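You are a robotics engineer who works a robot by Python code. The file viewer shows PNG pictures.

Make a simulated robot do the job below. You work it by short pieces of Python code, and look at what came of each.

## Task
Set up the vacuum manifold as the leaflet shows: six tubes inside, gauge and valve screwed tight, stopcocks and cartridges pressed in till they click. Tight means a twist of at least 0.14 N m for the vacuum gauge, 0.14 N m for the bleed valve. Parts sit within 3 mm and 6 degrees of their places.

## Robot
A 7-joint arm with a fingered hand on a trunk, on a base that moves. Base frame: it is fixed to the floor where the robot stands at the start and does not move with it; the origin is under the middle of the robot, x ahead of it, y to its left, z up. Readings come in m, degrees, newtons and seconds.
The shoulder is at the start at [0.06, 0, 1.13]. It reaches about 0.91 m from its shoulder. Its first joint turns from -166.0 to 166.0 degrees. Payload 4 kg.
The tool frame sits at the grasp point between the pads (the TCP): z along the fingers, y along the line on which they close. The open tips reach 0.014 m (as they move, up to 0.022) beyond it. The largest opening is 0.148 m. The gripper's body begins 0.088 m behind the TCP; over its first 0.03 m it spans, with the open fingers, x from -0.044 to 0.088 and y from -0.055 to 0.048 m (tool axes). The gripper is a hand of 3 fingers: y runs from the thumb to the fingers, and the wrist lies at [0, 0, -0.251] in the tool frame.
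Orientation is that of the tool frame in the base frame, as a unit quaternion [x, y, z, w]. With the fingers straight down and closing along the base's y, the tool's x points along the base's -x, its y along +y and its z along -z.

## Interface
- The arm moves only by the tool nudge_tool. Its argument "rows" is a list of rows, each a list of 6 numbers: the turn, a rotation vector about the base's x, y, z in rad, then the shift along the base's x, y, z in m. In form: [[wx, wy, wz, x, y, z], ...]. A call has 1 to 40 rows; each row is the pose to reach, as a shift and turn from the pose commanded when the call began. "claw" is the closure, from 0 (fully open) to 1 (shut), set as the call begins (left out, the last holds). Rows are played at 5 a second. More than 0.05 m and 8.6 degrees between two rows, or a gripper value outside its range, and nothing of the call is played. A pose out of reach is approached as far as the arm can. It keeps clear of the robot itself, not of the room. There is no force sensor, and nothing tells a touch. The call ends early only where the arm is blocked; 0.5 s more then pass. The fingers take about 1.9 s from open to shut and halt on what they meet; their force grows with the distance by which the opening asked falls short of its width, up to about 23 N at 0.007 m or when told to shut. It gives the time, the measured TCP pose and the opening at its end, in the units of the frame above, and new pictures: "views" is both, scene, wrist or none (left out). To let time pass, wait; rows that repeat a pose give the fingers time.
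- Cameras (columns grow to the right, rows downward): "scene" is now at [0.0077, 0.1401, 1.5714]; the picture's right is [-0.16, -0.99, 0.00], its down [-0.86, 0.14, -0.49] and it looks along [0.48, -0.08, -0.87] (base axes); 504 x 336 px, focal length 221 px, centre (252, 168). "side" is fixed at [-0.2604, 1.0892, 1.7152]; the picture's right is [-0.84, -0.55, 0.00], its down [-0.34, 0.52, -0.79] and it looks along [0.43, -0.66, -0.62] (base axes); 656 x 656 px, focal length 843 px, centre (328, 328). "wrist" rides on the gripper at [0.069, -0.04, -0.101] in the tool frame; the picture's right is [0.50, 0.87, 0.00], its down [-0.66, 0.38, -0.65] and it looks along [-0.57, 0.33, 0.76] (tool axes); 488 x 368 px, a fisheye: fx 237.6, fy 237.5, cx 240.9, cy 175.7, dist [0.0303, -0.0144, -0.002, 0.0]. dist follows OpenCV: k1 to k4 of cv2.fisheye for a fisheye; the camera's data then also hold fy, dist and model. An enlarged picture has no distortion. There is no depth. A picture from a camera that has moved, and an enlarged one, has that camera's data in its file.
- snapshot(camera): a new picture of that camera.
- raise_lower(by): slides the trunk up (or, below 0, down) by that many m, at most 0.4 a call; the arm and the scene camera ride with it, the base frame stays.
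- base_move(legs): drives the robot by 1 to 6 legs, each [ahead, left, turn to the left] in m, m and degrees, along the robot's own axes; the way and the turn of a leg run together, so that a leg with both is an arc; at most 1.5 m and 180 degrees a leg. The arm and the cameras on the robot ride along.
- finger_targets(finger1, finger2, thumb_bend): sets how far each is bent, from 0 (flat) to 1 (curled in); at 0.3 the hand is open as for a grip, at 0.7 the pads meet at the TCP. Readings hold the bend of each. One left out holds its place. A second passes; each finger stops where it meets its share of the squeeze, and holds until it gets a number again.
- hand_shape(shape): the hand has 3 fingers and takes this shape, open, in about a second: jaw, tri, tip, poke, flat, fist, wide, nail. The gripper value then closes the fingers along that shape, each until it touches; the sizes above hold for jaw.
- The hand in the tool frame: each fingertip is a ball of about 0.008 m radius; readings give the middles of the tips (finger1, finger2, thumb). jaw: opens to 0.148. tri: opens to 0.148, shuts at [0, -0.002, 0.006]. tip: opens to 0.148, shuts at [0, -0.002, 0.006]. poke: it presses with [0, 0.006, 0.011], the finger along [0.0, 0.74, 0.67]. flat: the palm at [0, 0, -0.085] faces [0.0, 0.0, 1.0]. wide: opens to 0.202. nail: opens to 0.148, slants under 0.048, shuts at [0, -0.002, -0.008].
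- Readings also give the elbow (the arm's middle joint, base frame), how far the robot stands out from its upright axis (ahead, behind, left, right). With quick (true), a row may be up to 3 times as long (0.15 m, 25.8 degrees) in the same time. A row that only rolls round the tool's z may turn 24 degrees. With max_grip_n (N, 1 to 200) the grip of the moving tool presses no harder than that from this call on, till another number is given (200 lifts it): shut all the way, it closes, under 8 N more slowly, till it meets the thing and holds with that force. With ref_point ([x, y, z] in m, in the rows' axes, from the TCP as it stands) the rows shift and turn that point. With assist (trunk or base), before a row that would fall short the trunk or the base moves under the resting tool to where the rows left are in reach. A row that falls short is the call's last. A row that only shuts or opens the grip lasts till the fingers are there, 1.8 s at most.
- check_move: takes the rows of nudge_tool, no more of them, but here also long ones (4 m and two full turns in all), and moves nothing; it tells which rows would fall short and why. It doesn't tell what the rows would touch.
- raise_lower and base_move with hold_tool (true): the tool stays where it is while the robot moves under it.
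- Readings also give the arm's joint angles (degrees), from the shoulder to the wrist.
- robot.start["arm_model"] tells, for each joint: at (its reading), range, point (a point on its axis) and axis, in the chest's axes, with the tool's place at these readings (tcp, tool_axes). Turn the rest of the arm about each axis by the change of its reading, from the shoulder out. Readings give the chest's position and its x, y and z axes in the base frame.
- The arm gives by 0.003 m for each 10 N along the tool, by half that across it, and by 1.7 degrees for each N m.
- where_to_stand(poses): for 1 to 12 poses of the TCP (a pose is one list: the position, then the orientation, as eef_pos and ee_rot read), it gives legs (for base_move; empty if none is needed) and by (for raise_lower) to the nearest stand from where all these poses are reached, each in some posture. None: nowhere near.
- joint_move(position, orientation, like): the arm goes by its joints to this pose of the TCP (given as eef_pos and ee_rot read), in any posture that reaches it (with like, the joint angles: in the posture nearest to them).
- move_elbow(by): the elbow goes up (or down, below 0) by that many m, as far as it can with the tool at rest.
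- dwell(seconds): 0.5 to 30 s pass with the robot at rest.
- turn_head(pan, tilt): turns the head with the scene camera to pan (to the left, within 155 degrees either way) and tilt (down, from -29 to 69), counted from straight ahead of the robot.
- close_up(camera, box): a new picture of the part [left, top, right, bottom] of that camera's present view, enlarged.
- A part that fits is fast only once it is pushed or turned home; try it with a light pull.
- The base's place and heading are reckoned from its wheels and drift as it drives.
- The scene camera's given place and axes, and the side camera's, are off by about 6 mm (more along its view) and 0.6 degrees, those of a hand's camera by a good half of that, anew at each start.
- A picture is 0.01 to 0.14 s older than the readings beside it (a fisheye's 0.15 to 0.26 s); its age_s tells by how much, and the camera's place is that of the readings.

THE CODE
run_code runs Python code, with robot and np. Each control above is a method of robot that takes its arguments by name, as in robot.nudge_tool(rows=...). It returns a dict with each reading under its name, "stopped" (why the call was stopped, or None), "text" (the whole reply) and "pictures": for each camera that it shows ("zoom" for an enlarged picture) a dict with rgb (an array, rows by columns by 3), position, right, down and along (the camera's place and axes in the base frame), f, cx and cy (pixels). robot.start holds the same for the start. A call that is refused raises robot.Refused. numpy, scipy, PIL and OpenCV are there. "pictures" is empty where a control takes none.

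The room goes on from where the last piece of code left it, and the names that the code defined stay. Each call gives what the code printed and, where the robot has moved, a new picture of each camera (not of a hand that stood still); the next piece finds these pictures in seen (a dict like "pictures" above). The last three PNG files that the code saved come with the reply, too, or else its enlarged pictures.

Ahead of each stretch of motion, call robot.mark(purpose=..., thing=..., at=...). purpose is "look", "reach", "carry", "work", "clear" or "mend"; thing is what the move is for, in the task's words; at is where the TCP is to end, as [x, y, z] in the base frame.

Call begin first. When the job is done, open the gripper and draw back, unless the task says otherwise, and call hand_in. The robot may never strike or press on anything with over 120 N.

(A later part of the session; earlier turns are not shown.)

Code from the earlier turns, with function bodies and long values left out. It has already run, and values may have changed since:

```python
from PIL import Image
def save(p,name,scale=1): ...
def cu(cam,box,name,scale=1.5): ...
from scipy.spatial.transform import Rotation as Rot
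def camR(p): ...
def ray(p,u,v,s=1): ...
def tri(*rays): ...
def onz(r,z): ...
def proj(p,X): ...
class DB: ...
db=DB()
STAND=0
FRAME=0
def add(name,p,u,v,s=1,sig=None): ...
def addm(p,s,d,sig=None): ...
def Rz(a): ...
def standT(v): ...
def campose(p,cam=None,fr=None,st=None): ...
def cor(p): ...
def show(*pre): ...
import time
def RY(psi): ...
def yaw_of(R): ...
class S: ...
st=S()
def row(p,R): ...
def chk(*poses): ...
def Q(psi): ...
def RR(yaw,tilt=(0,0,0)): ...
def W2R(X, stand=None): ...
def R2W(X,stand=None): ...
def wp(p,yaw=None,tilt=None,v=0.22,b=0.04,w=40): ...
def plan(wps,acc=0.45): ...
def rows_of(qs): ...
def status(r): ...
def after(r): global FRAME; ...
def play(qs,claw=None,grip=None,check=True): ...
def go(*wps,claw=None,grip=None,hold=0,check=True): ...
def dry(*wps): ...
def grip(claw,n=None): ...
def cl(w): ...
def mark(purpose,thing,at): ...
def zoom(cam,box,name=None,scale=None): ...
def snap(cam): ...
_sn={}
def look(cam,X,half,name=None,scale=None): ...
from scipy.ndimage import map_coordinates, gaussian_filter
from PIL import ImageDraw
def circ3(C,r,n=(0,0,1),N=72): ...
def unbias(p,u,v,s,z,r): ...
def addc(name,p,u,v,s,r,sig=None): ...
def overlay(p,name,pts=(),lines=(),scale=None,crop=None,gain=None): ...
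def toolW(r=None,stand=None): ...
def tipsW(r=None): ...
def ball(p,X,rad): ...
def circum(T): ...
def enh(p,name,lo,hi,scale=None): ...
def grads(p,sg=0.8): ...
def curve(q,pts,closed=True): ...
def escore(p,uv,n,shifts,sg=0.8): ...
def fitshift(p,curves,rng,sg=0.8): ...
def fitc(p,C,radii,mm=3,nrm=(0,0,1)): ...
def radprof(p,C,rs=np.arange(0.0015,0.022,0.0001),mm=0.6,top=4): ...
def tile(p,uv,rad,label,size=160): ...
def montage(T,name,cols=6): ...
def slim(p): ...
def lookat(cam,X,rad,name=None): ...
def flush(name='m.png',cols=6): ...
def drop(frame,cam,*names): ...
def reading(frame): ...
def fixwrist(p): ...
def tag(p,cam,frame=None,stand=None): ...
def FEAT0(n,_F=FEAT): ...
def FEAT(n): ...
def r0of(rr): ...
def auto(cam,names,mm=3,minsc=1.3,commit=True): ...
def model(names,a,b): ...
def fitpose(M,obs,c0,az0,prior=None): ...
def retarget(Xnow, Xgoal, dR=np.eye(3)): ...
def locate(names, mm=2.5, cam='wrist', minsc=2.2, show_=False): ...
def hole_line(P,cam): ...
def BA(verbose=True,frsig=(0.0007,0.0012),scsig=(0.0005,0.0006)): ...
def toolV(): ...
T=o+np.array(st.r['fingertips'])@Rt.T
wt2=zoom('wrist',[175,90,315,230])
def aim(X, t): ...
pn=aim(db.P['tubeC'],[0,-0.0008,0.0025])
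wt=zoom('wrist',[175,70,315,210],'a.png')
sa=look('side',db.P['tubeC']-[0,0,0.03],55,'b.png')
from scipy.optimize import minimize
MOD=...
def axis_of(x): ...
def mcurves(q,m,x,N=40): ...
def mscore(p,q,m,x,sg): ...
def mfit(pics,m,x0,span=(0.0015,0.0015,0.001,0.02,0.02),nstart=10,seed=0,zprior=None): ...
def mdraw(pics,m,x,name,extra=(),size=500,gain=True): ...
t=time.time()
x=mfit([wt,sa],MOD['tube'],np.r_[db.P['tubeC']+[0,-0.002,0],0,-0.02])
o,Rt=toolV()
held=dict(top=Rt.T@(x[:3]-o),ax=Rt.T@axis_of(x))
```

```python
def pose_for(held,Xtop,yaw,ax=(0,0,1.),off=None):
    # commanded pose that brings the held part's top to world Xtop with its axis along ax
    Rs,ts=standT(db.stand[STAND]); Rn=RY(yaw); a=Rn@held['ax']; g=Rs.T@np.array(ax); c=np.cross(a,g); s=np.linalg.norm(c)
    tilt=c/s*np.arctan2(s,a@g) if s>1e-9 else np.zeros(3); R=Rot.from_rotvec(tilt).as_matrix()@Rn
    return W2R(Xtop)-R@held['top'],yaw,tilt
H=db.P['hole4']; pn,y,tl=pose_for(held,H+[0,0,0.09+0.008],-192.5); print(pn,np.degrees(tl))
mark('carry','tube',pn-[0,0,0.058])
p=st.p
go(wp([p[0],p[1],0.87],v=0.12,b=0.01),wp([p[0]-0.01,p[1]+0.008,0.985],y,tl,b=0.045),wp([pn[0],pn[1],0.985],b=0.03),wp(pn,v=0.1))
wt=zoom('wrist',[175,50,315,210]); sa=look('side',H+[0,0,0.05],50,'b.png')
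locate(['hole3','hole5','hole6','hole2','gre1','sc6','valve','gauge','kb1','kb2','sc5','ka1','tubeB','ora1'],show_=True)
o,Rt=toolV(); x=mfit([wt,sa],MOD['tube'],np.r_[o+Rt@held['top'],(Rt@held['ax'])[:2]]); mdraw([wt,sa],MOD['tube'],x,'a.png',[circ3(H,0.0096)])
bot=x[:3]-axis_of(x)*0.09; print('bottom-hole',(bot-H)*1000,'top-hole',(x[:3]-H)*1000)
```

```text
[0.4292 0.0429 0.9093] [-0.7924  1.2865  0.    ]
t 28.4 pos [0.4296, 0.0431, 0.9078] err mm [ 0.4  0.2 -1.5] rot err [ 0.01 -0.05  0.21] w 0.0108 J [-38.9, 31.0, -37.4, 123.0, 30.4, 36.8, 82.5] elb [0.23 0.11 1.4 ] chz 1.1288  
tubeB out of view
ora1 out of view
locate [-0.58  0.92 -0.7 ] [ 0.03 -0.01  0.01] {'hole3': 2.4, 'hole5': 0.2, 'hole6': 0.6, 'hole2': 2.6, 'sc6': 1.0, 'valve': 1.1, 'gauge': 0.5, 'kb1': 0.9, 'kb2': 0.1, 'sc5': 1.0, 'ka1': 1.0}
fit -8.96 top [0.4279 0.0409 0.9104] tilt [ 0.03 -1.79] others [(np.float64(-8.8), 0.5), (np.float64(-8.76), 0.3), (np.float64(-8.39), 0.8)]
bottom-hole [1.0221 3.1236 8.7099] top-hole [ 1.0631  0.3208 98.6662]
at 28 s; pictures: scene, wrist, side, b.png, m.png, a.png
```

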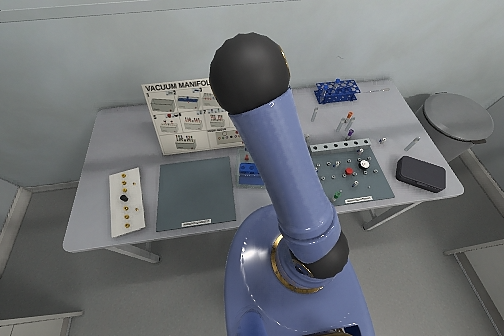

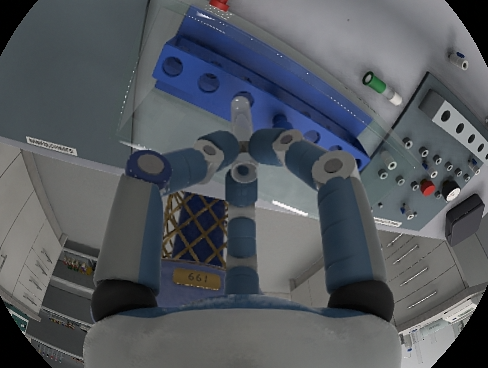

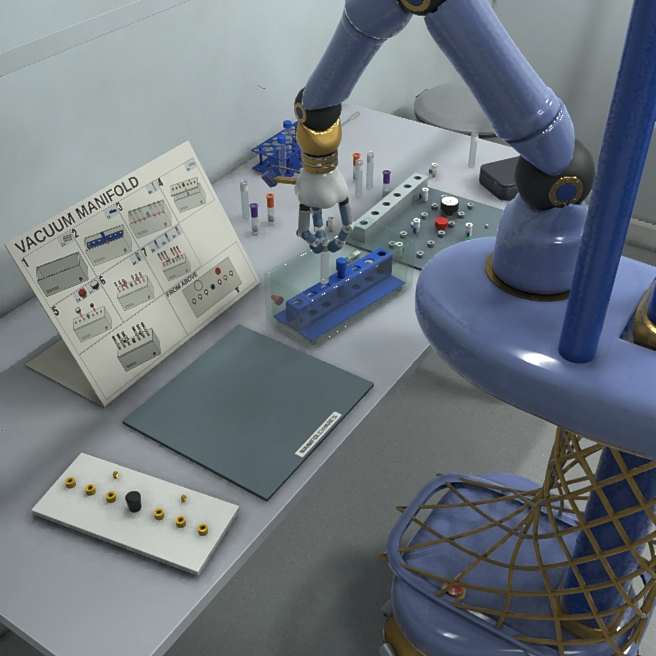

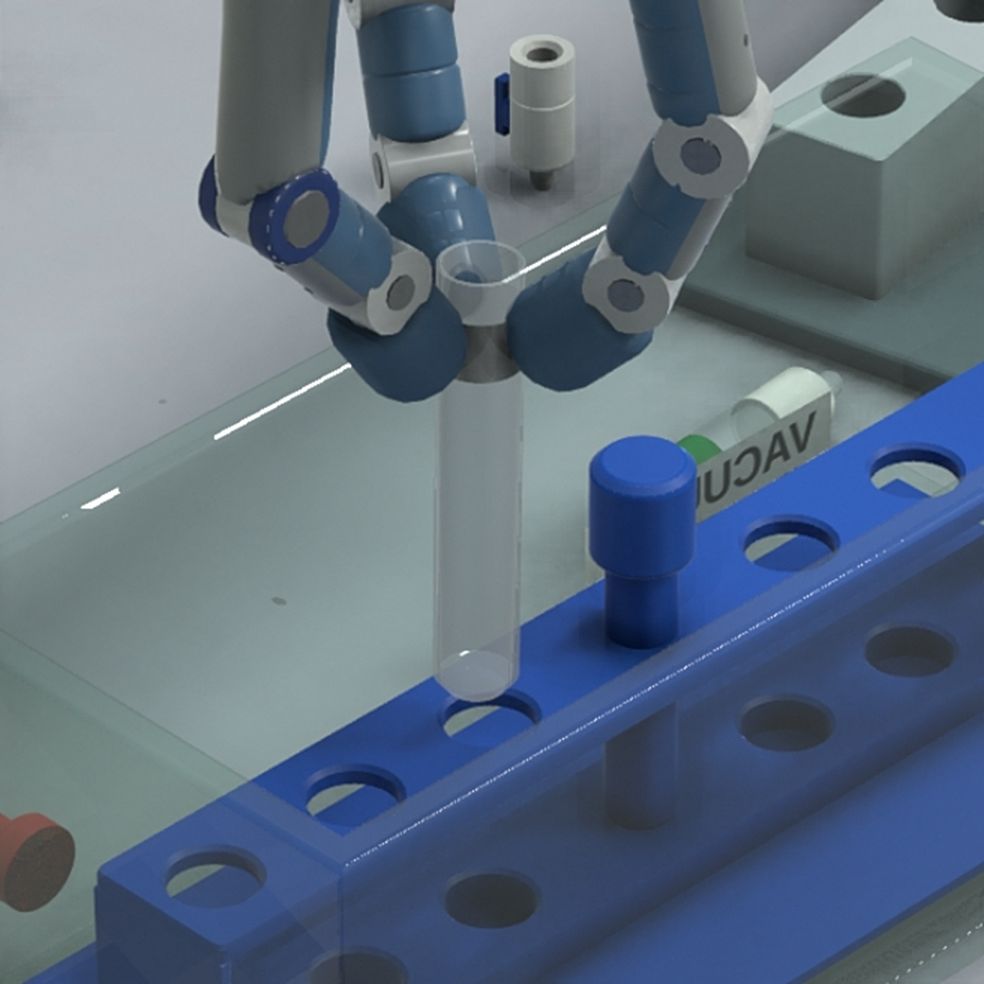

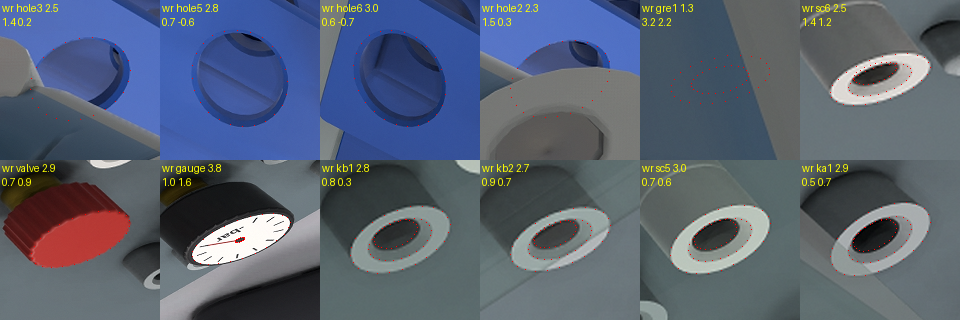

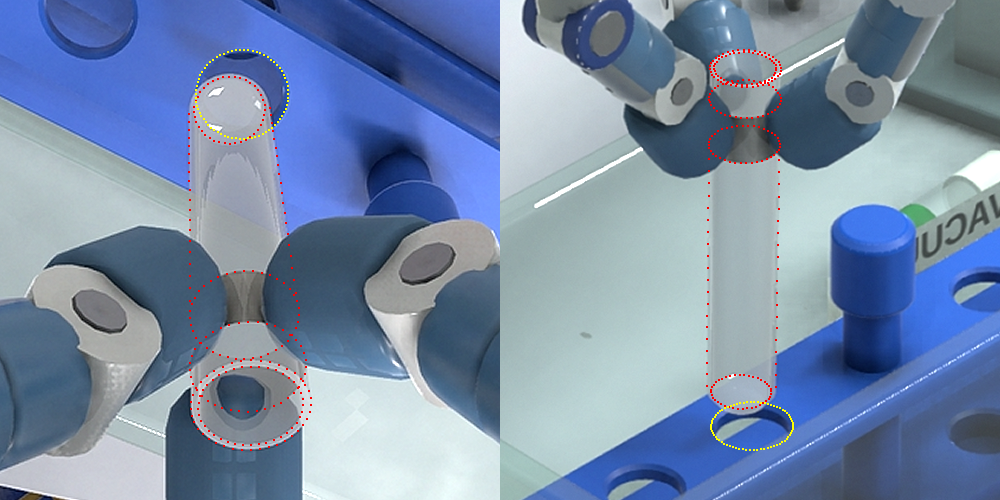

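```python
print('lower plate',tri(ray(cor(sa),491,899,1.5),(H,np.array([0,0,1.]))))
def upright(x):
    a=axis_of(x); c=np.cross(a,[0,0,1.]); s=np.linalg.norm(c); return Rot.from_rotvec(c/s*np.arcsin(s)).as_matrix() if s>1e-9 else np.eye(3)
pn,y,tl=retarget(bot,H+[0,0,0.004],upright(x)); print(pn,y,np.degrees(tl))
go(wp(pn,y,tl,v=0.02,w=6,b=0.001),wp(pn-[0,0,0.01],v=0.025,b=0.001),wp(pn-[0,0,0.053],v=0.05))
wt=zoom('wrist',[175,50,315,210]); sa=look('side',H+[0,0,0.0],50,'b.png')
locate(['hole5','hole6','sc6','valve','gauge','kb1','kb2','sc5','ka1'])
x=mfit([wt,sa],MOD['tube'],np.r_[H+[0,0,0.041],0,0]); mdraw([wt,sa],MOD['tube'],x,'a.png',[circ3(H,0.0096)])
```

```text
lower plate (array([0.4268, 0.0406, 0.7694]), [np.float64(0.0), np.float64(0.0)])
[0.4281 0.0425 0.9046] -192.52022143533054 [-2.5767  1.2608  0.    ]
t 30.6 pos [0.4295, 0.0437, 0.8513] err mm [ 1.4  1.2 -0.3] rot err [-0.02  0.29  0.11] w 0.011 J [-34.7, 39.0, -31.0, 122.8, 35.9, 29.3, 79.3] elb [0.27 0.12 1.37] chz 1.1288  
locate [-0.19  1.44 -0.34] [ 0.02  0.09 -0.11] {'hole5': 1.0, 'hole6': 0.5, 'sc6': 1.2, 'valve': 2.1, 'gauge': 0.9, 'kb1': 1.0, 'kb2': 0.2, 'sc5': 0.6, 'ka1': 0.5}
fit -7.91 top [0.4267 0.0414 0.8534] tilt [0.47 0.89] others [(np.float64(-7.91), 0.0), (np.float64(-7.91), 0.0), (np.float64(-7.9), 0.0)]
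at 31 s; pictures: scene, wrist, side, b.png, a.png
```

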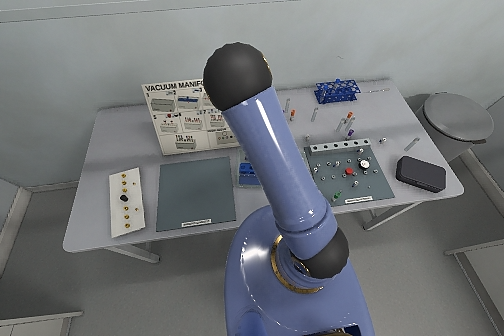

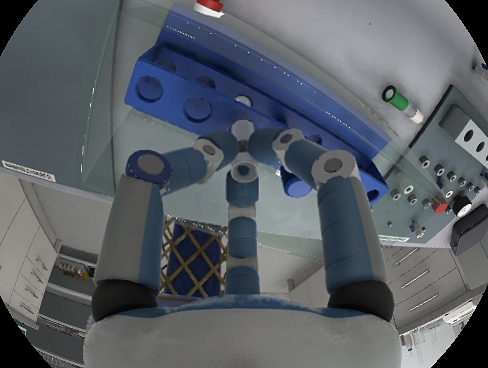

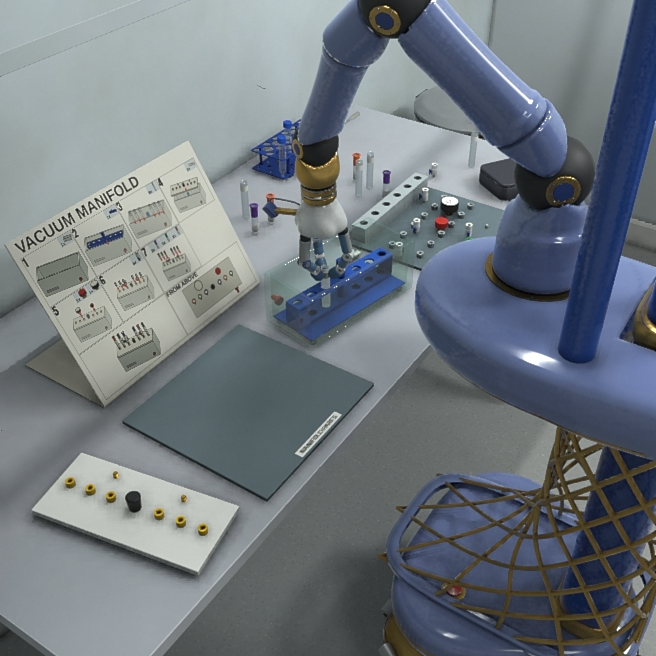

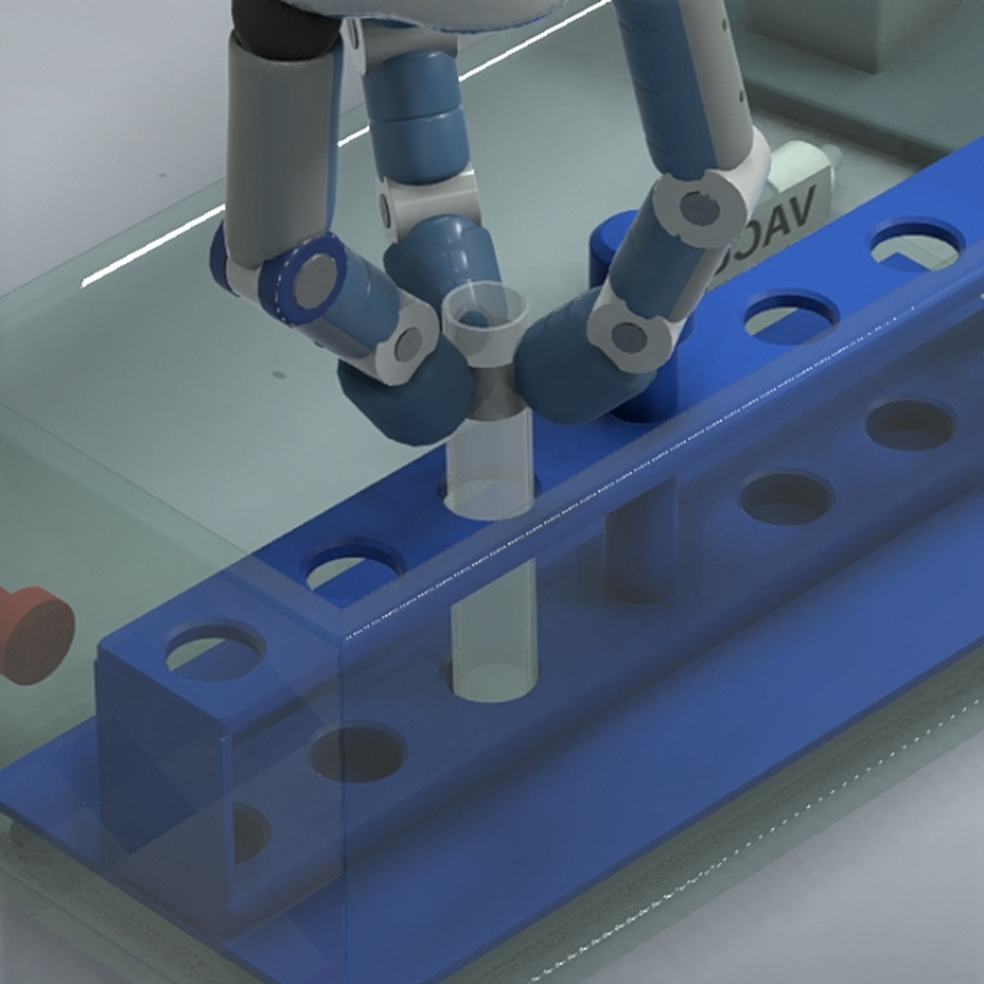

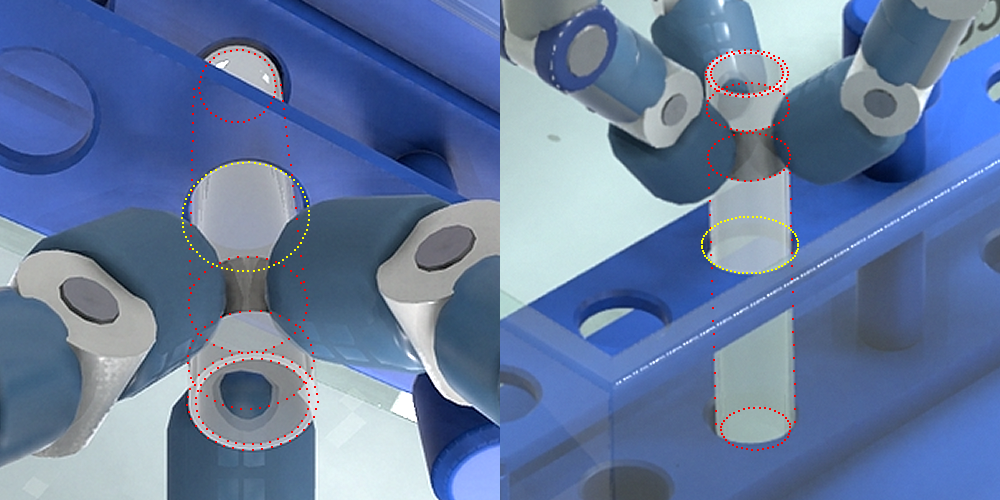

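```python
mark('clear','tube',[st.p[0],st.p[1],0.93])
grip(cl(0.025),200)
go(wp(st.p+[0,0,0.035],v=0.1,b=0.01),wp([0.45,0.0,0.95],-192.5,[0,0,0]))
sa=look('side',H+[0,0,0.0],50)
db.P['tube4']=H+[0,0,0.04]; _=auto('side',['tube4'],commit=False); print(tri(ray(cor(_['tube4'][0]),*_['tube4'][1]),(H,np.array([0,0,1.])))); flush()
def drive(legs,**kw):
    global STAND
    b0=st.r['robot x, y, heading']; r=robot.base_move(legs=legs,**kw); b1=r['robot x, y, heading']
    STAND+=1; db.stand[STAND]=db.stand[STAND-1].copy()
    if not kw.get('hold_tool'):
        dR=Rz(np.radians(b1[2]-b0[2])); st.p=dR@(st.p-[b0[0],b0[1],0])+[b1[0],b1[1],0]; st.yaw+=b1[2]-b0[2]; st.tilt=dR@st.tilt; st.R=RR(st.yaw,st.tilt)
    after(r); print(b0,b1); return r
mark('reach','tube',[0.54,-0.10,0.95])
r=drive([[0.085,-0.10,0]])
```

```text
t 31.8 pos [0.4294, 0.0435, 0.8517] err mm [1.3 1.  0.1] rot err [-0.02  0.29  0.11] w 0.0256 J [-34.7, 38.9, -31.0, 122.9, 35.9, 29.2, 79.3] elb [0.27 0.12 1.37] chz 1.1288  
t 34.1 pos [0.45, -0.0001, 0.9498] err mm [ 0.  -0.1 -0.2] rot err [-0.1   0.13  0.1 ] w 0.0252 J [-35.6, 27.7, -42.3, 119.1, 27.0, 43.2, 78.6] elb [0.22 0.09 1.42] chz 1.1289  
(array([0.4265, 0.0404, 0.852 ]), [np.float64(0.4), np.float64(0.4)])
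t 35.5 pos [0.5343, -0.1013, 0.9505] err mm [-3.9  0.8  0.5] rot err [-0.13 -0.1   0.27] w 0.0252 J [-35.7, 27.5, -42.3, 119.5, 27.1, 42.7, 78.6] elb [ 0.31 -0.01  1.42] chz 1.129  
[-0.0003, 0.0012, 0.1] [0.0879, -0.0978, -0.3]
at 35 s; pictures: scene, wrist, side, m.png
```

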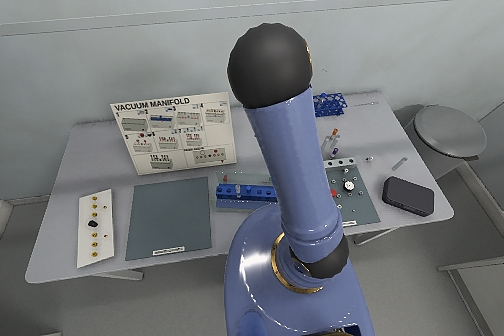

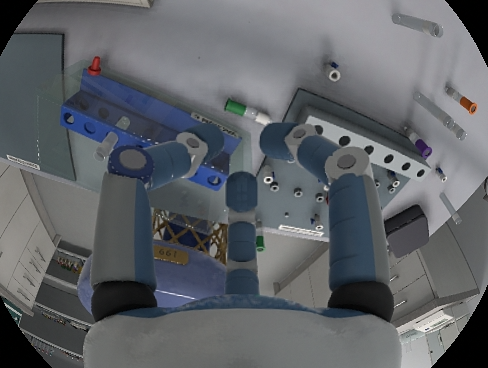

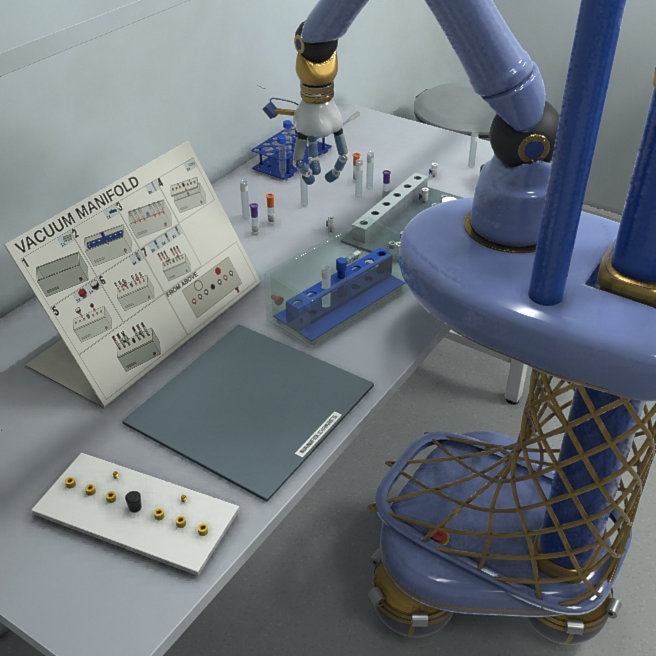

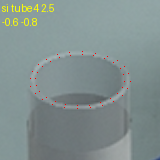

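```python
def sync(k=1.0):
    st.p=st.p+k*(np.array(st.r['eef_pos'])-st.p); Rm=Rot.from_quat(st.r['ee_rot']).as_matrix(); e=np.degrees(Rot.from_matrix(Rm@st.R.T).as_rotvec()); st.yaw+=k*e[2]; st.R=RR(st.yaw,st.tilt)
sync()
_=auto('wrist',['sc1','blk2','blk3','blk4','blk5','blk6','ora2','pur2','tubeB','tubeD','sc2','ka1','kb1','hole1','hole6','sc6'],mm=7,minsc=2.3)
_=auto('scene',['lidp1','lidp3','lidp6','lidknob','gauge','valve','sc2','sc3','tubeF','ora2','pur2'],mm=7,minsc=2.3)
flush(); BA(); show('tube','hole1','hole6')
```

```text
BA rms 0.46 n 291 big: []
side [ 0.6  1.9 10.8] [-0.29 -0.03  0.22] sd [1.8 2.3 2.2] [0.05 0.07 0.06]
scene [ -0.1   0.7 -10.1] [ 0.34 -0.15  0.  ] sd [1.3 1.8 2.5] [0.08 0.07 0.07]
wrist [ 0.2 -0.9 -2.8] [ 0.06 -0.33  0.13] sd [0.4 1.8 2.1] [0.04 0.06 0.06]
stand 1 [-0.2 -1.3] 0.19; frame off [ 0.8 -1.1  0.4] [-0.21 -0.02 -0.05]
hole1 [ 0.3951 -0.1059  0.812 ] [0.4 0.3 2.7]
hole6 [0.4423 0.1085 0.8121] [0.3 0.3 2.7]
tube4 [0.4268 0.0406 0.8517] [0. 0. 0.]
tubeA [ 0.7605 -0.1524  0.8372] [0.8 0.8 2.8]
tubeB [ 0.6841 -0.2661  0.8372] [0.6 0.6 2.8]
tubeC [ 0.5647 -0.0749  0.837 ] [0.4 0.4 2.8]
tubeD [ 0.6029 -0.365   0.8372] [0.6 0.6 2.8]
tubeE [ 0.5997 -0.4078  0.8371] [0.9 1.  2.8]
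tubeF [ 0.4488 -0.6316  0.8371] [1.1 1.1 2.8]
at 35 s; pictures: m.png
```

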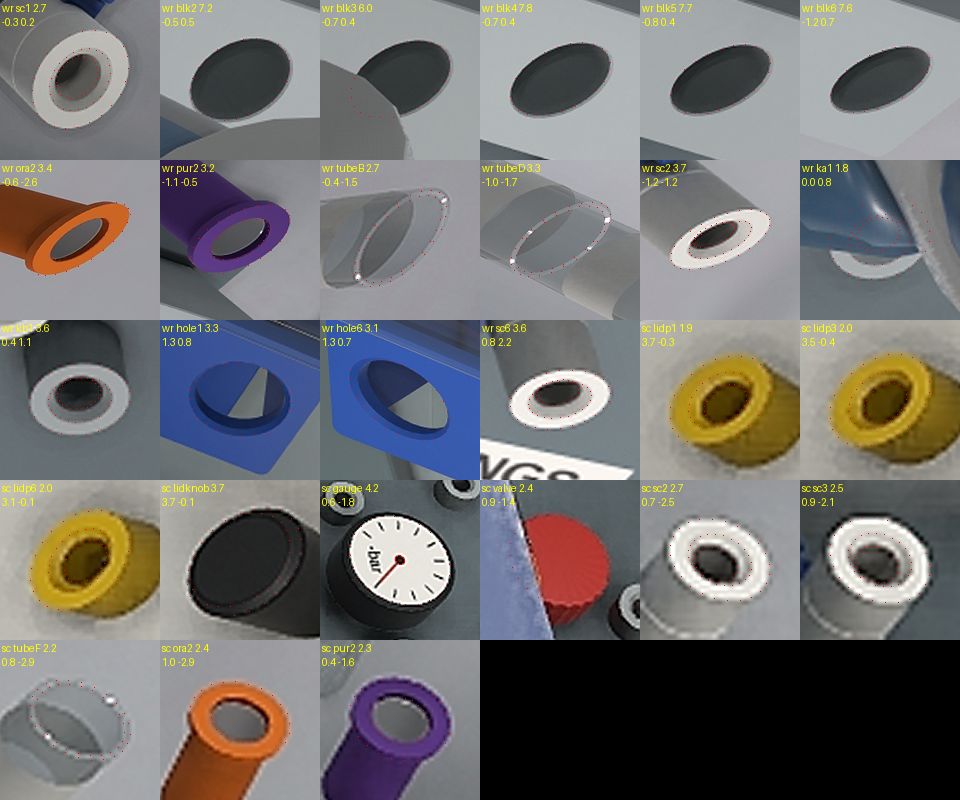

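```python
for n,y,dz in [('tubeA',-132.5,0.004),('tubeB',-132.5,0.004),('tubeE',-132.5,0.004),('tubeF',-192.5,0.004),('hole1',-192.5,0.066),('hole2',-132.5,0.04),('hole3',-132.5,0.04),('hole6',-132.5,0.066)]:
    X=W2R(db.P[n]); print(n,end=' '); dry(wp([X[0],X[1],0.98],y),wp(X+[0,0,dz]))
def hover(n,yaw,thing,dz=0.03,zsafe=0.93,claw=None,via=()):
    X=W2R(db.P[n]); mark('reach',thing,X+[0,0,0.004])
    go(*via,wp([X[0],X[1],zsafe],yaw,[0,0,0],b=0.05),wp(X+[0,0,dz],v=0.12),claw=claw)
hover('tubeD',-192.5,'tube',claw=cl(0.028))
locate(['tubeD','tubeE','pur2','ora2','blk2','blk3','blk4','blk5','blk6','sc1','sc2','sc3','sc4','ka6','tubeB'],show_=True)
wt=zoom('wrist',[175,50,315,210],'a.png')
```

```text
tubeA 13 every row is in reach
fingertips at the last pose, as now bent (base frame): [[0.78, -0.148, 0.835], [0.757, -0.174, 0.835], [0.747, -0.14, 0.835]]
tubeB 13 every row is in reach
fingertips at the last pose, as now bent (base frame): [[0.703, -0.262, 0.835], [0.68, -0.287, 0.835], [0.67, -0.254, 0.835]]
tubeE 13 every row is in reach
fingertips at the last pose, as now bent (base frame): [[0.618, -0.403, 0.835], [0.595, -0.429, 0.835], [0.585, -0.395, 0.835]]
tubeF 18 every row is in reach
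fingertips at the last pose, as now bent (base frame): [[0.462, -0.645, 0.835], [0.428, -0.638, 0.835], [0.452, -0.613, 0.835]]
hole1 8 would fall short: row 6, 7, 8 (row 6: joint 4 at its end (1 is at the shoulder); short by 0.033 m and 0.0 degrees; the last pose is in reach with the trunk moved by -0.1 m; with assist the robot looks for a place from which the rows are in reach)
fingertips at the last pose, as now bent (base frame): [[0.411, -0.12, 0.872], [0.376, -0.112, 0.872], [0.4, -0.087, 0.872]]
hole2 13 every row is in reach
fingertips at the last pose, as now bent (base frame): [[0.423, -0.066, 0.846], [0.399, -0.092, 0.846], [0.389, -0.059, 0.846]]
hole3 13 every row is in reach
fingertips at the last pose, as now bent (base frame): [[0.43, -0.032, 0.846], [0.407, -0.058, 0.846], [0.397, -0.025, 0.846]]
hole6 13 every row is in reach
fingertips at the last pose, as now bent (base frame): [[0.463, 0.114, 0.872], [0.439, 0.088, 0.872], [0.429, 0.121, 0.872]]
t 38.1 pos [0.6026, -0.3656, 0.868] err mm [0.7 0.1 0.8] rot err [-0.13 -0.1  -0.13] w 0.0286 J [8.2, 53.6, -33.0, 87.3, 35.1, 49.6, 48.8] elb [ 0.43 -0.17  1.31] chz 1.129  
tubeB out of view
locate [-2.45  1.51  0.47] [ 0.04 -0.04  0.04] {'tubeD': 0.7, 'ora2': 1.5, 'blk3': 2.8, 'blk4': 0.4, 'blk6': 0.8, 'sc1': 0.6}
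at 38 s; pictures: scene, wrist, side, m.png, a.png
```

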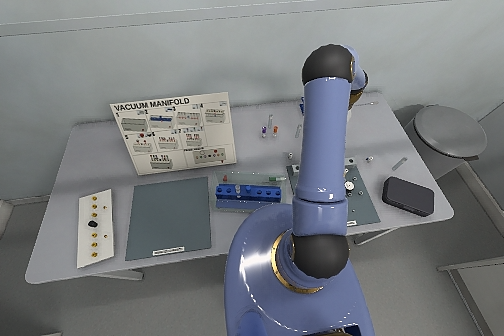

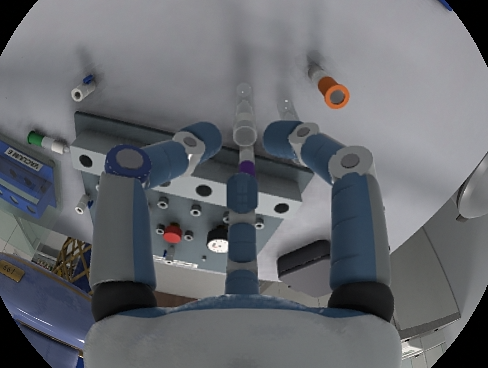

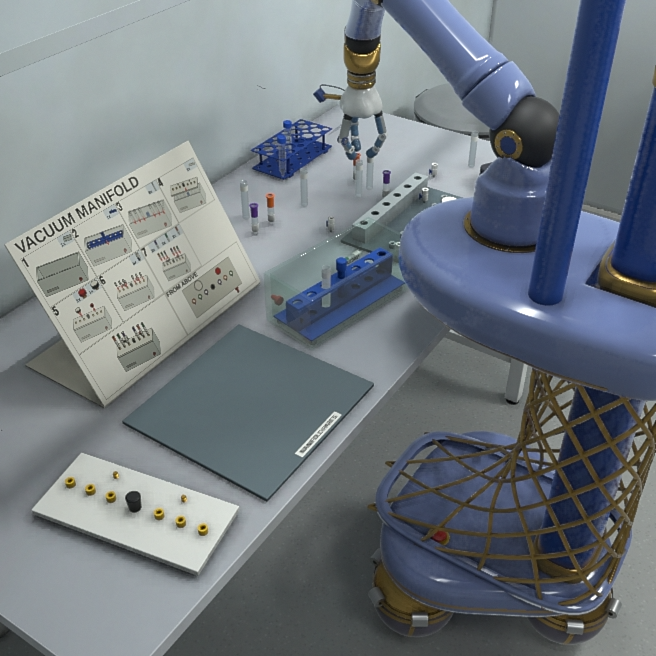

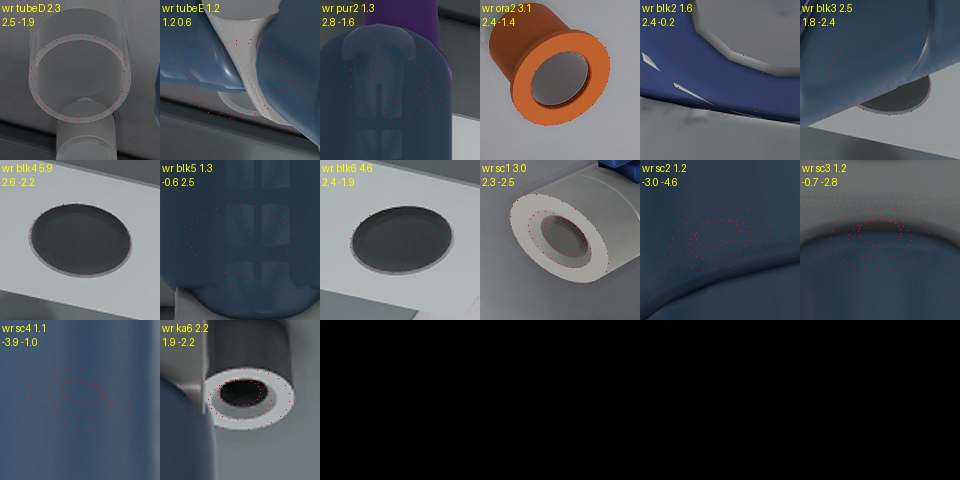

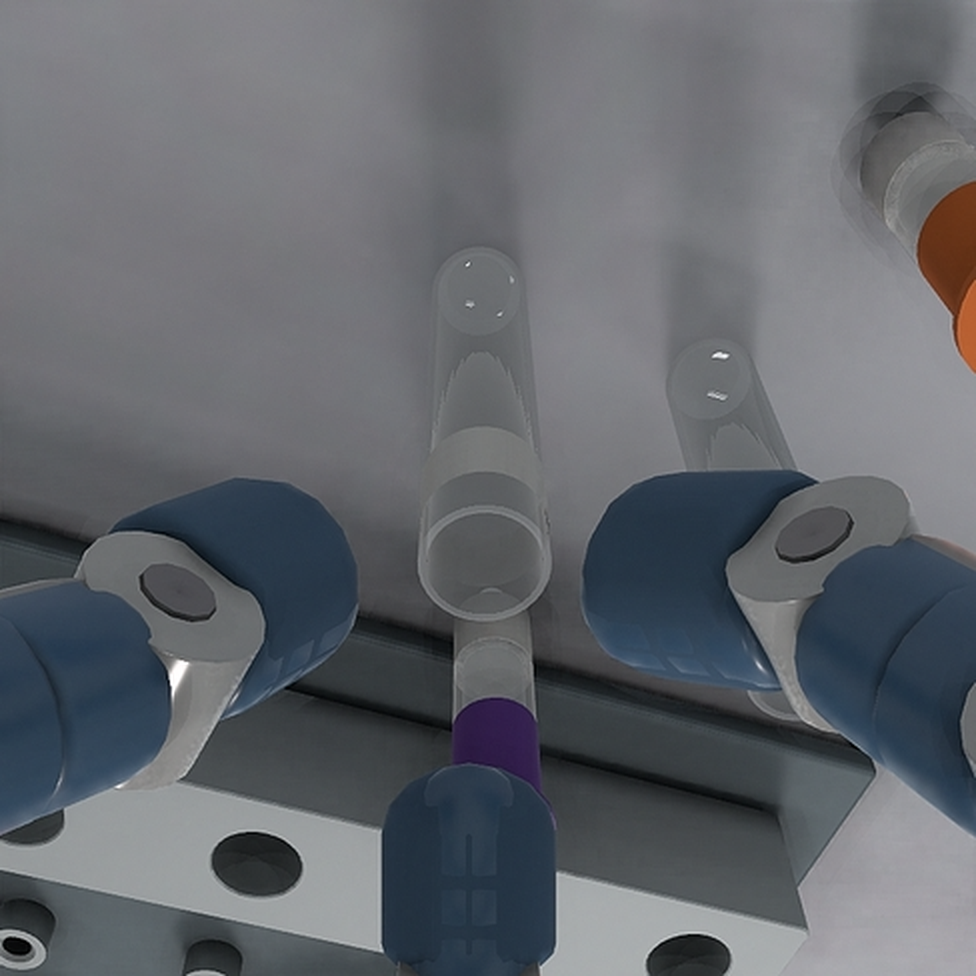

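```python
STATIC=set(['sc%d'%i for i in range(1,7)]+['blk%d'%i for i in range(1,7)]+['ka%d'%i for i in (1,2,4,5,6)]+['kb%d'%i for i in range(1,7)]+['gauge','valve','gre1','pur1','pur2','ora1','ora2','tubeA','tubeB','tubeD','tubeE','tubeF','hole1','hole2','hole3','hole5','hole6']+['lidp%d'%i for i in range(1,7)])
def fingerchain(r=None):
    r=r or st.r; out=[]
    for T in np.array(r['fingertips']):
        rt=np.hypot(*T[:2]); e=np.r_[T[:2]/rt,0]; z=np.array([0,0,1.]); k=(rt-0.014)/0.018
        out.append([e*0.037-z*0.088,e*min(0.0458+0.0113*k,0.072)-z*0.038,e*(rt+max(0.018-0.008*k,0))-z*(0.006+0.004*min(k,2)),e*(rt+0.003)+z*0.011])
    return out
def segdist(p0,p1,a,b):
    s=np.linspace(0,1,12)[:,None]; P=a+(b-a)*s; d=p1-p0; L=np.linalg.norm(d); d=d/L; t=np.clip((P-p0)@d,0,L); return np.linalg.norm(P-p0-np.outer(t,d),axis=1).min()
def visible(n,maxd=0.45):
    key=('wrist',FRAME)
    if key not in _sn: _sn[key]=snap('wrist')
    q=cor(_sn[key]); X=db.P[n]; d=X-q['position']; u,v=proj(q,X)[0]
    if np.linalg.norm(d)>maxd or not(12<u<476 and 10<v<358) or np.hypot(u-241,v-176)>250 or (v>285 and 75<u<410): return False
    o,Rt=toolV(); c=Rt.T@(q['position']-o); x=Rt.T@(X-o)
    for ch in fingerchain():
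        for a,b in zip(ch[:-1],ch[1:]):
            if segdist(c,x,a,b)<0.012: return False
    return True
def loc(mm=3.5,show_=False,nmax=12,also=()):
    o,_=toolV(); L=sorted([n for n in STATIC if visible(n)],key=lambda n:np.linalg.norm(db.P[n]-o))
    if len(L)>nmax: L=L[:nmax//2]+[L[i] for i in np.linspace(nmax//2,len(L)-1,nmax-nmax//2).astype(int)]
    db.fr.pop(('wrist',FRAME),None); drop(FRAME,'wrist'); locate(list(dict.fromkeys(L+list(also))),mm=mm,show_=show_)
loc(show_=True); BA(); print({k[1]:(v[:3]*1000).round(1) for k,v in db.fr.items() if k[0]=='wrist' and k[1]>10})
o,Rt=toolV(); print(o,R2W(st.p),'tube in tool',Rt.T@(db.P['tubeD']-o)*1000,st.r['robot x, y, heading'],st.r['chest axes'])
```

```text
locate [-2.38  1.64  0.8 ] [ 0.08 -0.1   0.01] {'tubeD': 0.3, 'ora2': 1.6, 'blk4': 0.6, 'blk6': 0.3, 'sc1': 0.2, 'blk1': 0.7, 'ka4': 0.8, 'gauge': 0.9, 'kb4': 1.6, 'sc6': 1.0, 'hole2': 1.1}
BA rms 0.47 n 302 big: []
side [ 1.2  2.1 10.5] [-0.29 -0.06  0.18] sd [1.7 2.3 2.2] [0.04 0.06 0.06]
scene [  0.1   0.1 -10.1] [ 0.32 -0.15 -0.06] sd [1.2 1.8 2.5] [0.08 0.07 0.07]
wrist [ 0.1 -1.  -2.8] [ 0.07 -0.31  0.09] sd [0.4 1.8 2.1] [0.04 0.05 0.06]
stand 1 [-0.8 -0.3] 0.16; frame off [-1.2  0.9  0.3] [ 0.07 -0.08 -0.02]
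{12: array([-0.2,  0.3,  0.7]), 13: array([-0.3,  0.2, -0.7]), 14: array([ 0.1,  0.9, -0.3]), 17: array([ 1.6, -1.5,  0. ]), 18: array([-1.2,  0.9,  0.3])}
[ 0.6021 -0.3632  0.8686] [ 0.6021 -0.3643  0.8672] tube in tool [ 1.5866  1.6215 31.6837] [0.0878, -0.0977, -0.3] [[1.0, -0.0039, 0.0], [0.0039, 1.0, 0.0], [0.0, 0.0, 1.0]]
at 38 s; pictures: m.png
```

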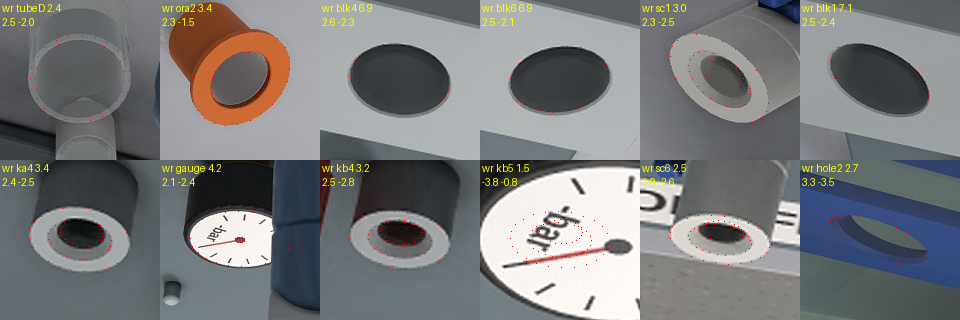

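```python
db.obs=[o for o in db.obs if not(o[1]['frame']==17 and o[1]['cam']=='wrist')]; BA(False)
pn=aim(db.P['tubeD'],[0,0,0.0075]); go(wp(pn,v=0.06)); grip(cl(0.008))
print(st.r['fingertips'],circum(st.r['fingertips']))
STATIC.discard('tubeD')
def measure(model,x0,extra=(),half=50,name='a.png',wbox=(175,50,315,210),span=(0.0015,0.0015,0.001,0.02,0.02),cams=('wrist','side')):
    m=MOD[model]; pics=[]
    if 'wrist' in cams: pics.append(zoom('wrist',wbox))
    if 'side' in cams: pics.append(look('side',np.array(x0[:3])-axis_of(x0)*m['L']/2,half))
    if 'scene' in cams: pics.append(look('scene',np.array(x0[:3])-axis_of(x0)*m['L']/2,42))
    x=mfit(pics,m,x0,span); mdraw(pics,m,x,name,extra); o,Rt=toolV(); h=dict(top=Rt.T@(x[:3]-o),ax=Rt.T@axis_of(x)); print('in hand',(h['top']*1000).round(1),np.degrees(h['ax'][:2]).round(1)); st.pics=pics
    return x,h
loc(); x,held=measure('tube',np.r_[db.P['tubeD']+[0,0,0.001],0,0])
```

```text
BA rms 0.44 n 287 big: []
stand 1 [-1.9  0.7] 0.16; frame off [-0.4  0.3  0.1] [ 0.01 -0.05 -0.03]
t 39.0 pos [0.6047, -0.368, 0.8426] err mm [ 1.7 -0.4 -0.1] rot err [-0.13 -0.1  -0.13] w 0.0286 J [9.4, 56.5, -31.6, 86.2, 36.2, 47.6, 48.1] elb [ 0.43 -0.17  1.29] chz 1.129  
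t 40.3 pos [0.6047, -0.3679, 0.8427] err mm [ 1.7 -0.3  0. ] rot err [-0.13 -0.1  -0.13] w 0.0143 J [9.4, 56.5, -31.6, 86.3, 36.2, 47.6, 48.1] elb [ 0.44 -0.17  1.29] chz 1.129  
[[0.0118, 0.0083, 0.0048], [-0.0096, 0.0054, 0.0043], [0.0007, -0.0117, 0.0058]] (array([0.0019, 0.0007]), np.float64(0.012456634620624402))
locate [ 0.63  0.87 -0.44] [0.05 0.07 0.06] {'ora2': 0.7, 'blk4': 0.5, 'blk6': 0.8, 'sc1': 0.3, 'blk1': 0.1, 'ka4': 0.4, 'gauge': 0.1, 'ka1': 0.7, 'kb4': 0.5, 'sc5': 1.5, 'hole1': 0.8}
fit -7.6 top [ 0.605  -0.3671  0.8388] tilt [2.14 0.05] others [(np.float64(-7.56), 0.2), (np.float64(-7.56), 0.5), (np.float64(-7.24), 1.1)]
in hand [1.4 0.6 4.7] [ 2.2 -0.5]
at 40 s; pictures: scene, wrist, side, a.png
```

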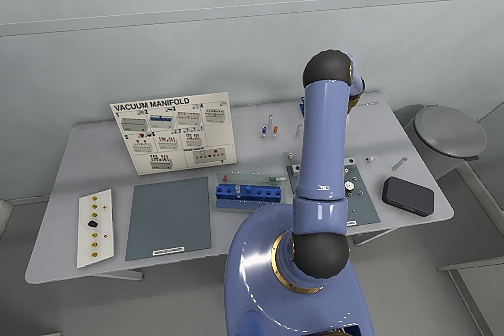

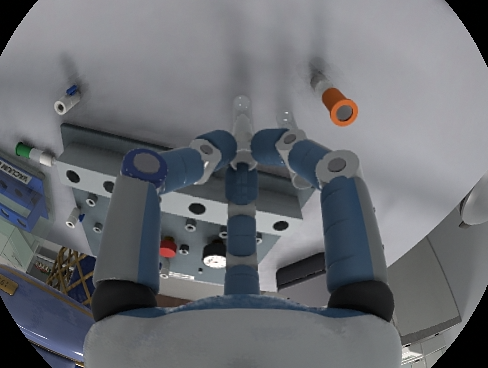

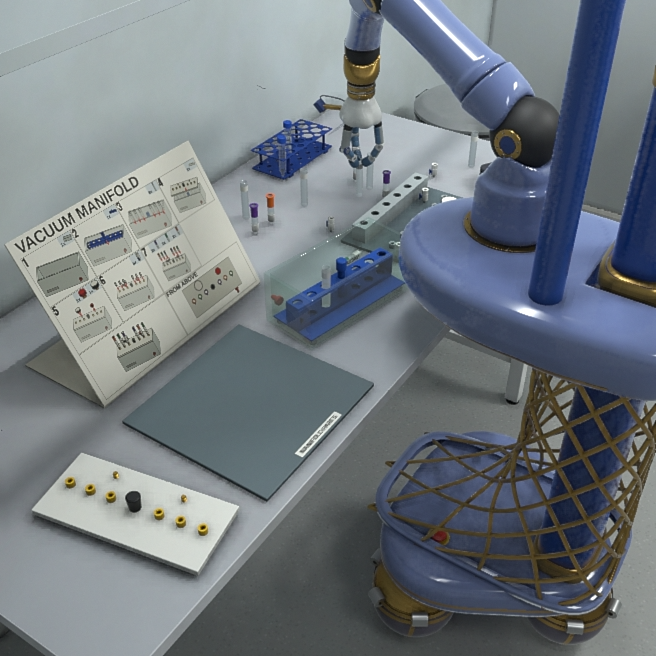

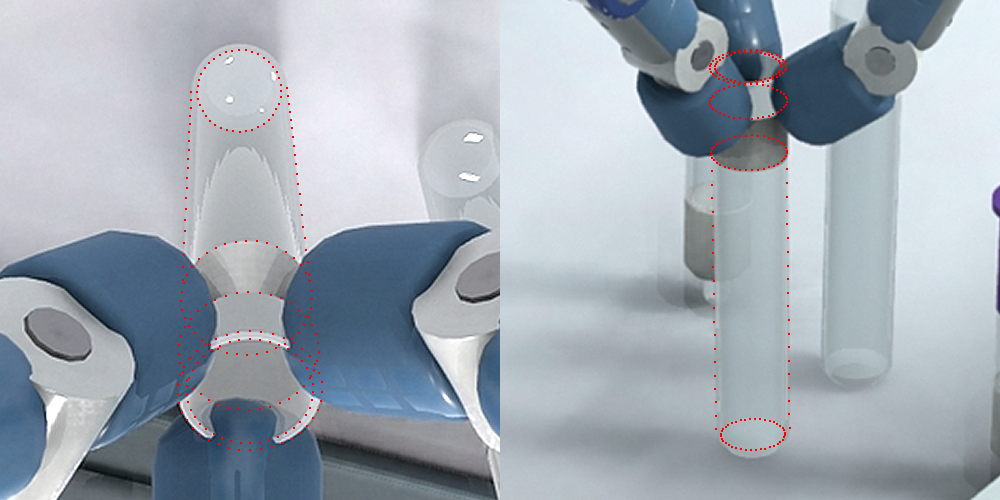

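```python
def tube_to(hole,yaw,held,zs=0.99):
    H=db.P[hole]; h2=dict(top=held['top'],ax=held['ax']*0.5+np.array([0,0,-0.5])); h2['ax']/=np.linalg.norm(h2['ax'])
    pn,y,tl=pose_for(h2,H+[0,0,0.09+0.009],yaw); mark('carry','tube',pn-[0,0,0.058]); p=st.p; d=(pn-p)*[1,1,0]; d/=np.linalg.norm(d)
    go(wp([p[0],p[1],0.93],v=0.12,b=0.02),wp([p[0]+0.05*d[0],p[1]+0.05*d[1],zs],b=0.05),wp([pn[0],pn[1],zs],y,tl,b=0.03),wp(pn,v=0.1))
    loc(); o,Rt=toolV(); x,h=measure('tube',np.r_[o+Rt@held['top'],(Rt@held['ax'])[:2]],[circ3(H,0.0096)],span=(0.0015,0.0015,0.001,0.025,0.025))
    bot=x[:3]-axis_of(x)*0.09; print('bottom-hole',((bot-H)*1000).round(1),'top-hole',((x[:3]-H)*1000).round(1)); return x,h
x,held=tube_to('hole5',-192.5,held)
```

```text
t 44.8 pos [0.4354, 0.0738, 0.9155] err mm [-0.3  0.7  0.3] rot err [-0.09  0.12 -0.13] w 0.0143 J [-60.8, 23.1, -32.6, 131.7, 23.8, 29.8, 112.0] elb [0.24 0.03 1.43] chz 1.1286  
locate [ 1.56 -2.02 -0.36] [0.03 0.02 0.02] {'hole5': 0.5, 'hole6': 0.6, 'sc5': 0.5, 'blk1': 2.5, 'ka1': 0.3, 'kb1': 0.5, 'sc1': 1.1, 'blk2': 1.3, 'ka2': 0.7}
fit -8.22 top [0.4378 0.0743 0.9105] tilt [2.48 0.8 ] others [(np.float64(-8.21), 0.1), (np.float64(-8.21), 0.1), (np.float64(-8.14), 0.1)]
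in hand [ 2.3 -0.1  4.8] [ 3.3 -1.4]
bottom-hole [-1.  -1.1  9.1] top-hole [ 2.9  0.2 99. ]
at 45 s; pictures: scene, wrist, side, a.png
```

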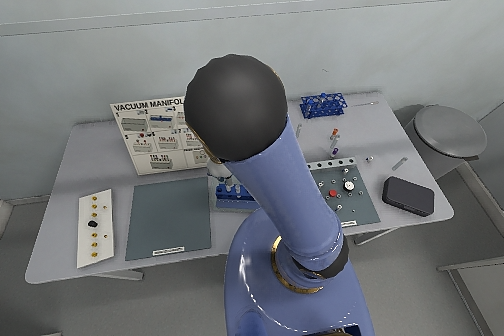

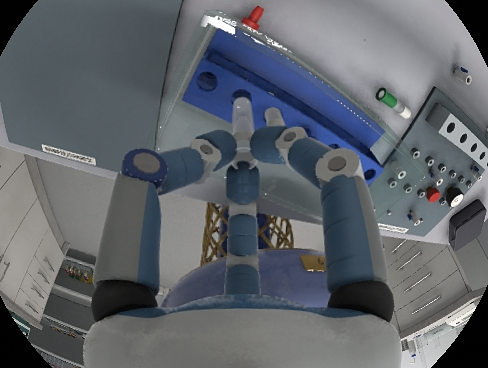

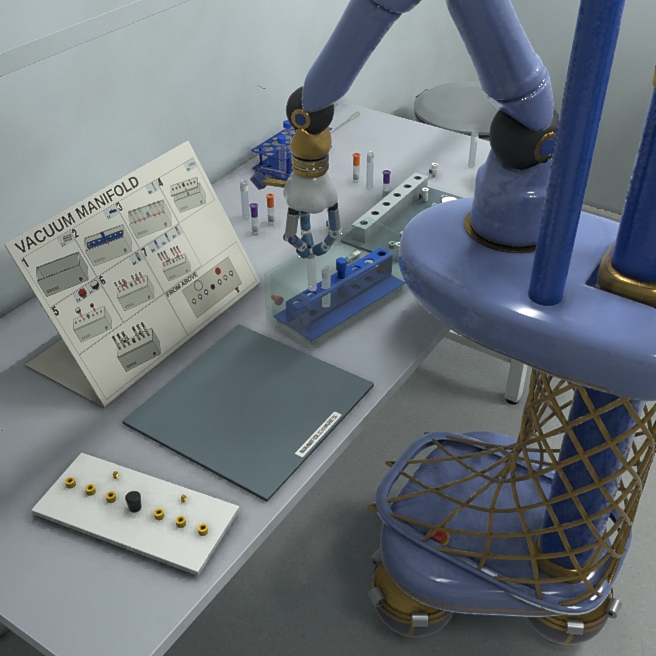

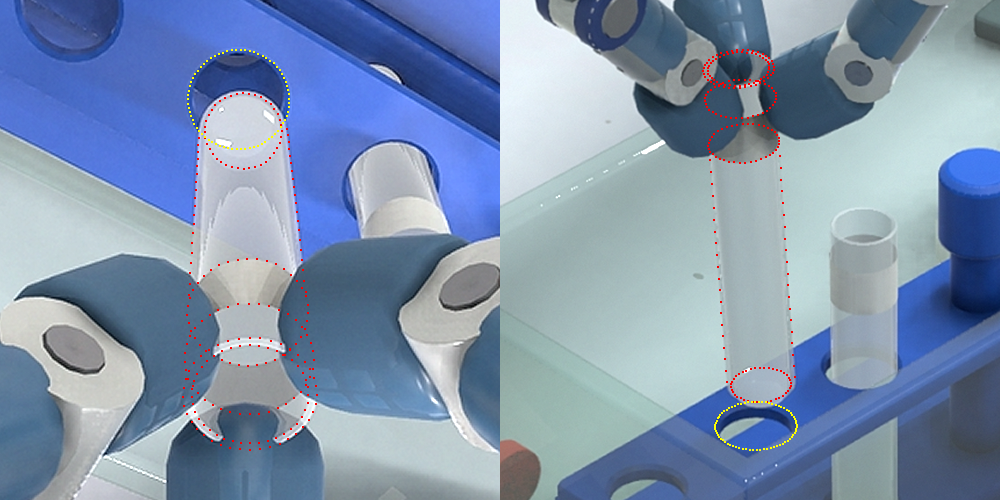

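```python
def tube_in(hole,x,ztop=0.8535):
    H=db.P[hole]; bot=x[:3]-axis_of(x)*0.09; pn,y,tl=retarget(bot,H+[0,0,0.004],upright(x)); dz=H[2]+0.094-ztop
    go(wp(pn,y,tl,v=0.02,w=6,b=0.001),wp(pn-[0,0,0.01],v=0.025,b=0.001),wp(pn-[0,0,dz],v=0.05))
    loc(); x,h=measure('tube',np.r_[H[:2],ztop,0,0],[circ3(H,0.0096)]); print('top-hole',((x[:3]-H)*1000).round(1)); return x
STATIC.discard('hole5')
x=tube_in('hole5',x)
```

```text
t 47.0 pos [0.4324, 0.0741, 0.8565] err mm [-0.2  1.3 -1.5] rot err [-0.11  0.2  -0.14] w 0.0147 J [-51.0, 30.5, -20.4, 134.6, 34.5, 15.9, 102.7] elb [0.28 0.05 1.4 ] chz 1.1286  
locate [ 1.94 -0.86 -1.41] [-0.   -0.    0.05] {'hole6': 0.7, 'hole1': 0.9, 'sc5': 0.3, 'ka1': 0.4, 'kb1': 0.4, 'ka2': 0.6, 'kb2': 0.1, 'sc4': 0.4}
fit -6.88 top [0.4348 0.074  0.8524] tilt [-0.25 -0.64] others [(np.float64(-6.71), 0.9), (np.float64(-6.64), 0.5), (np.float64(-6.57), 0.9)]
in hand [2.3 0.1 4.6] [ 3.2 -0.7]
top-hole [-0.1 -0.1 41. ]
at 47 s; pictures: scene, wrist, side, a.png
```

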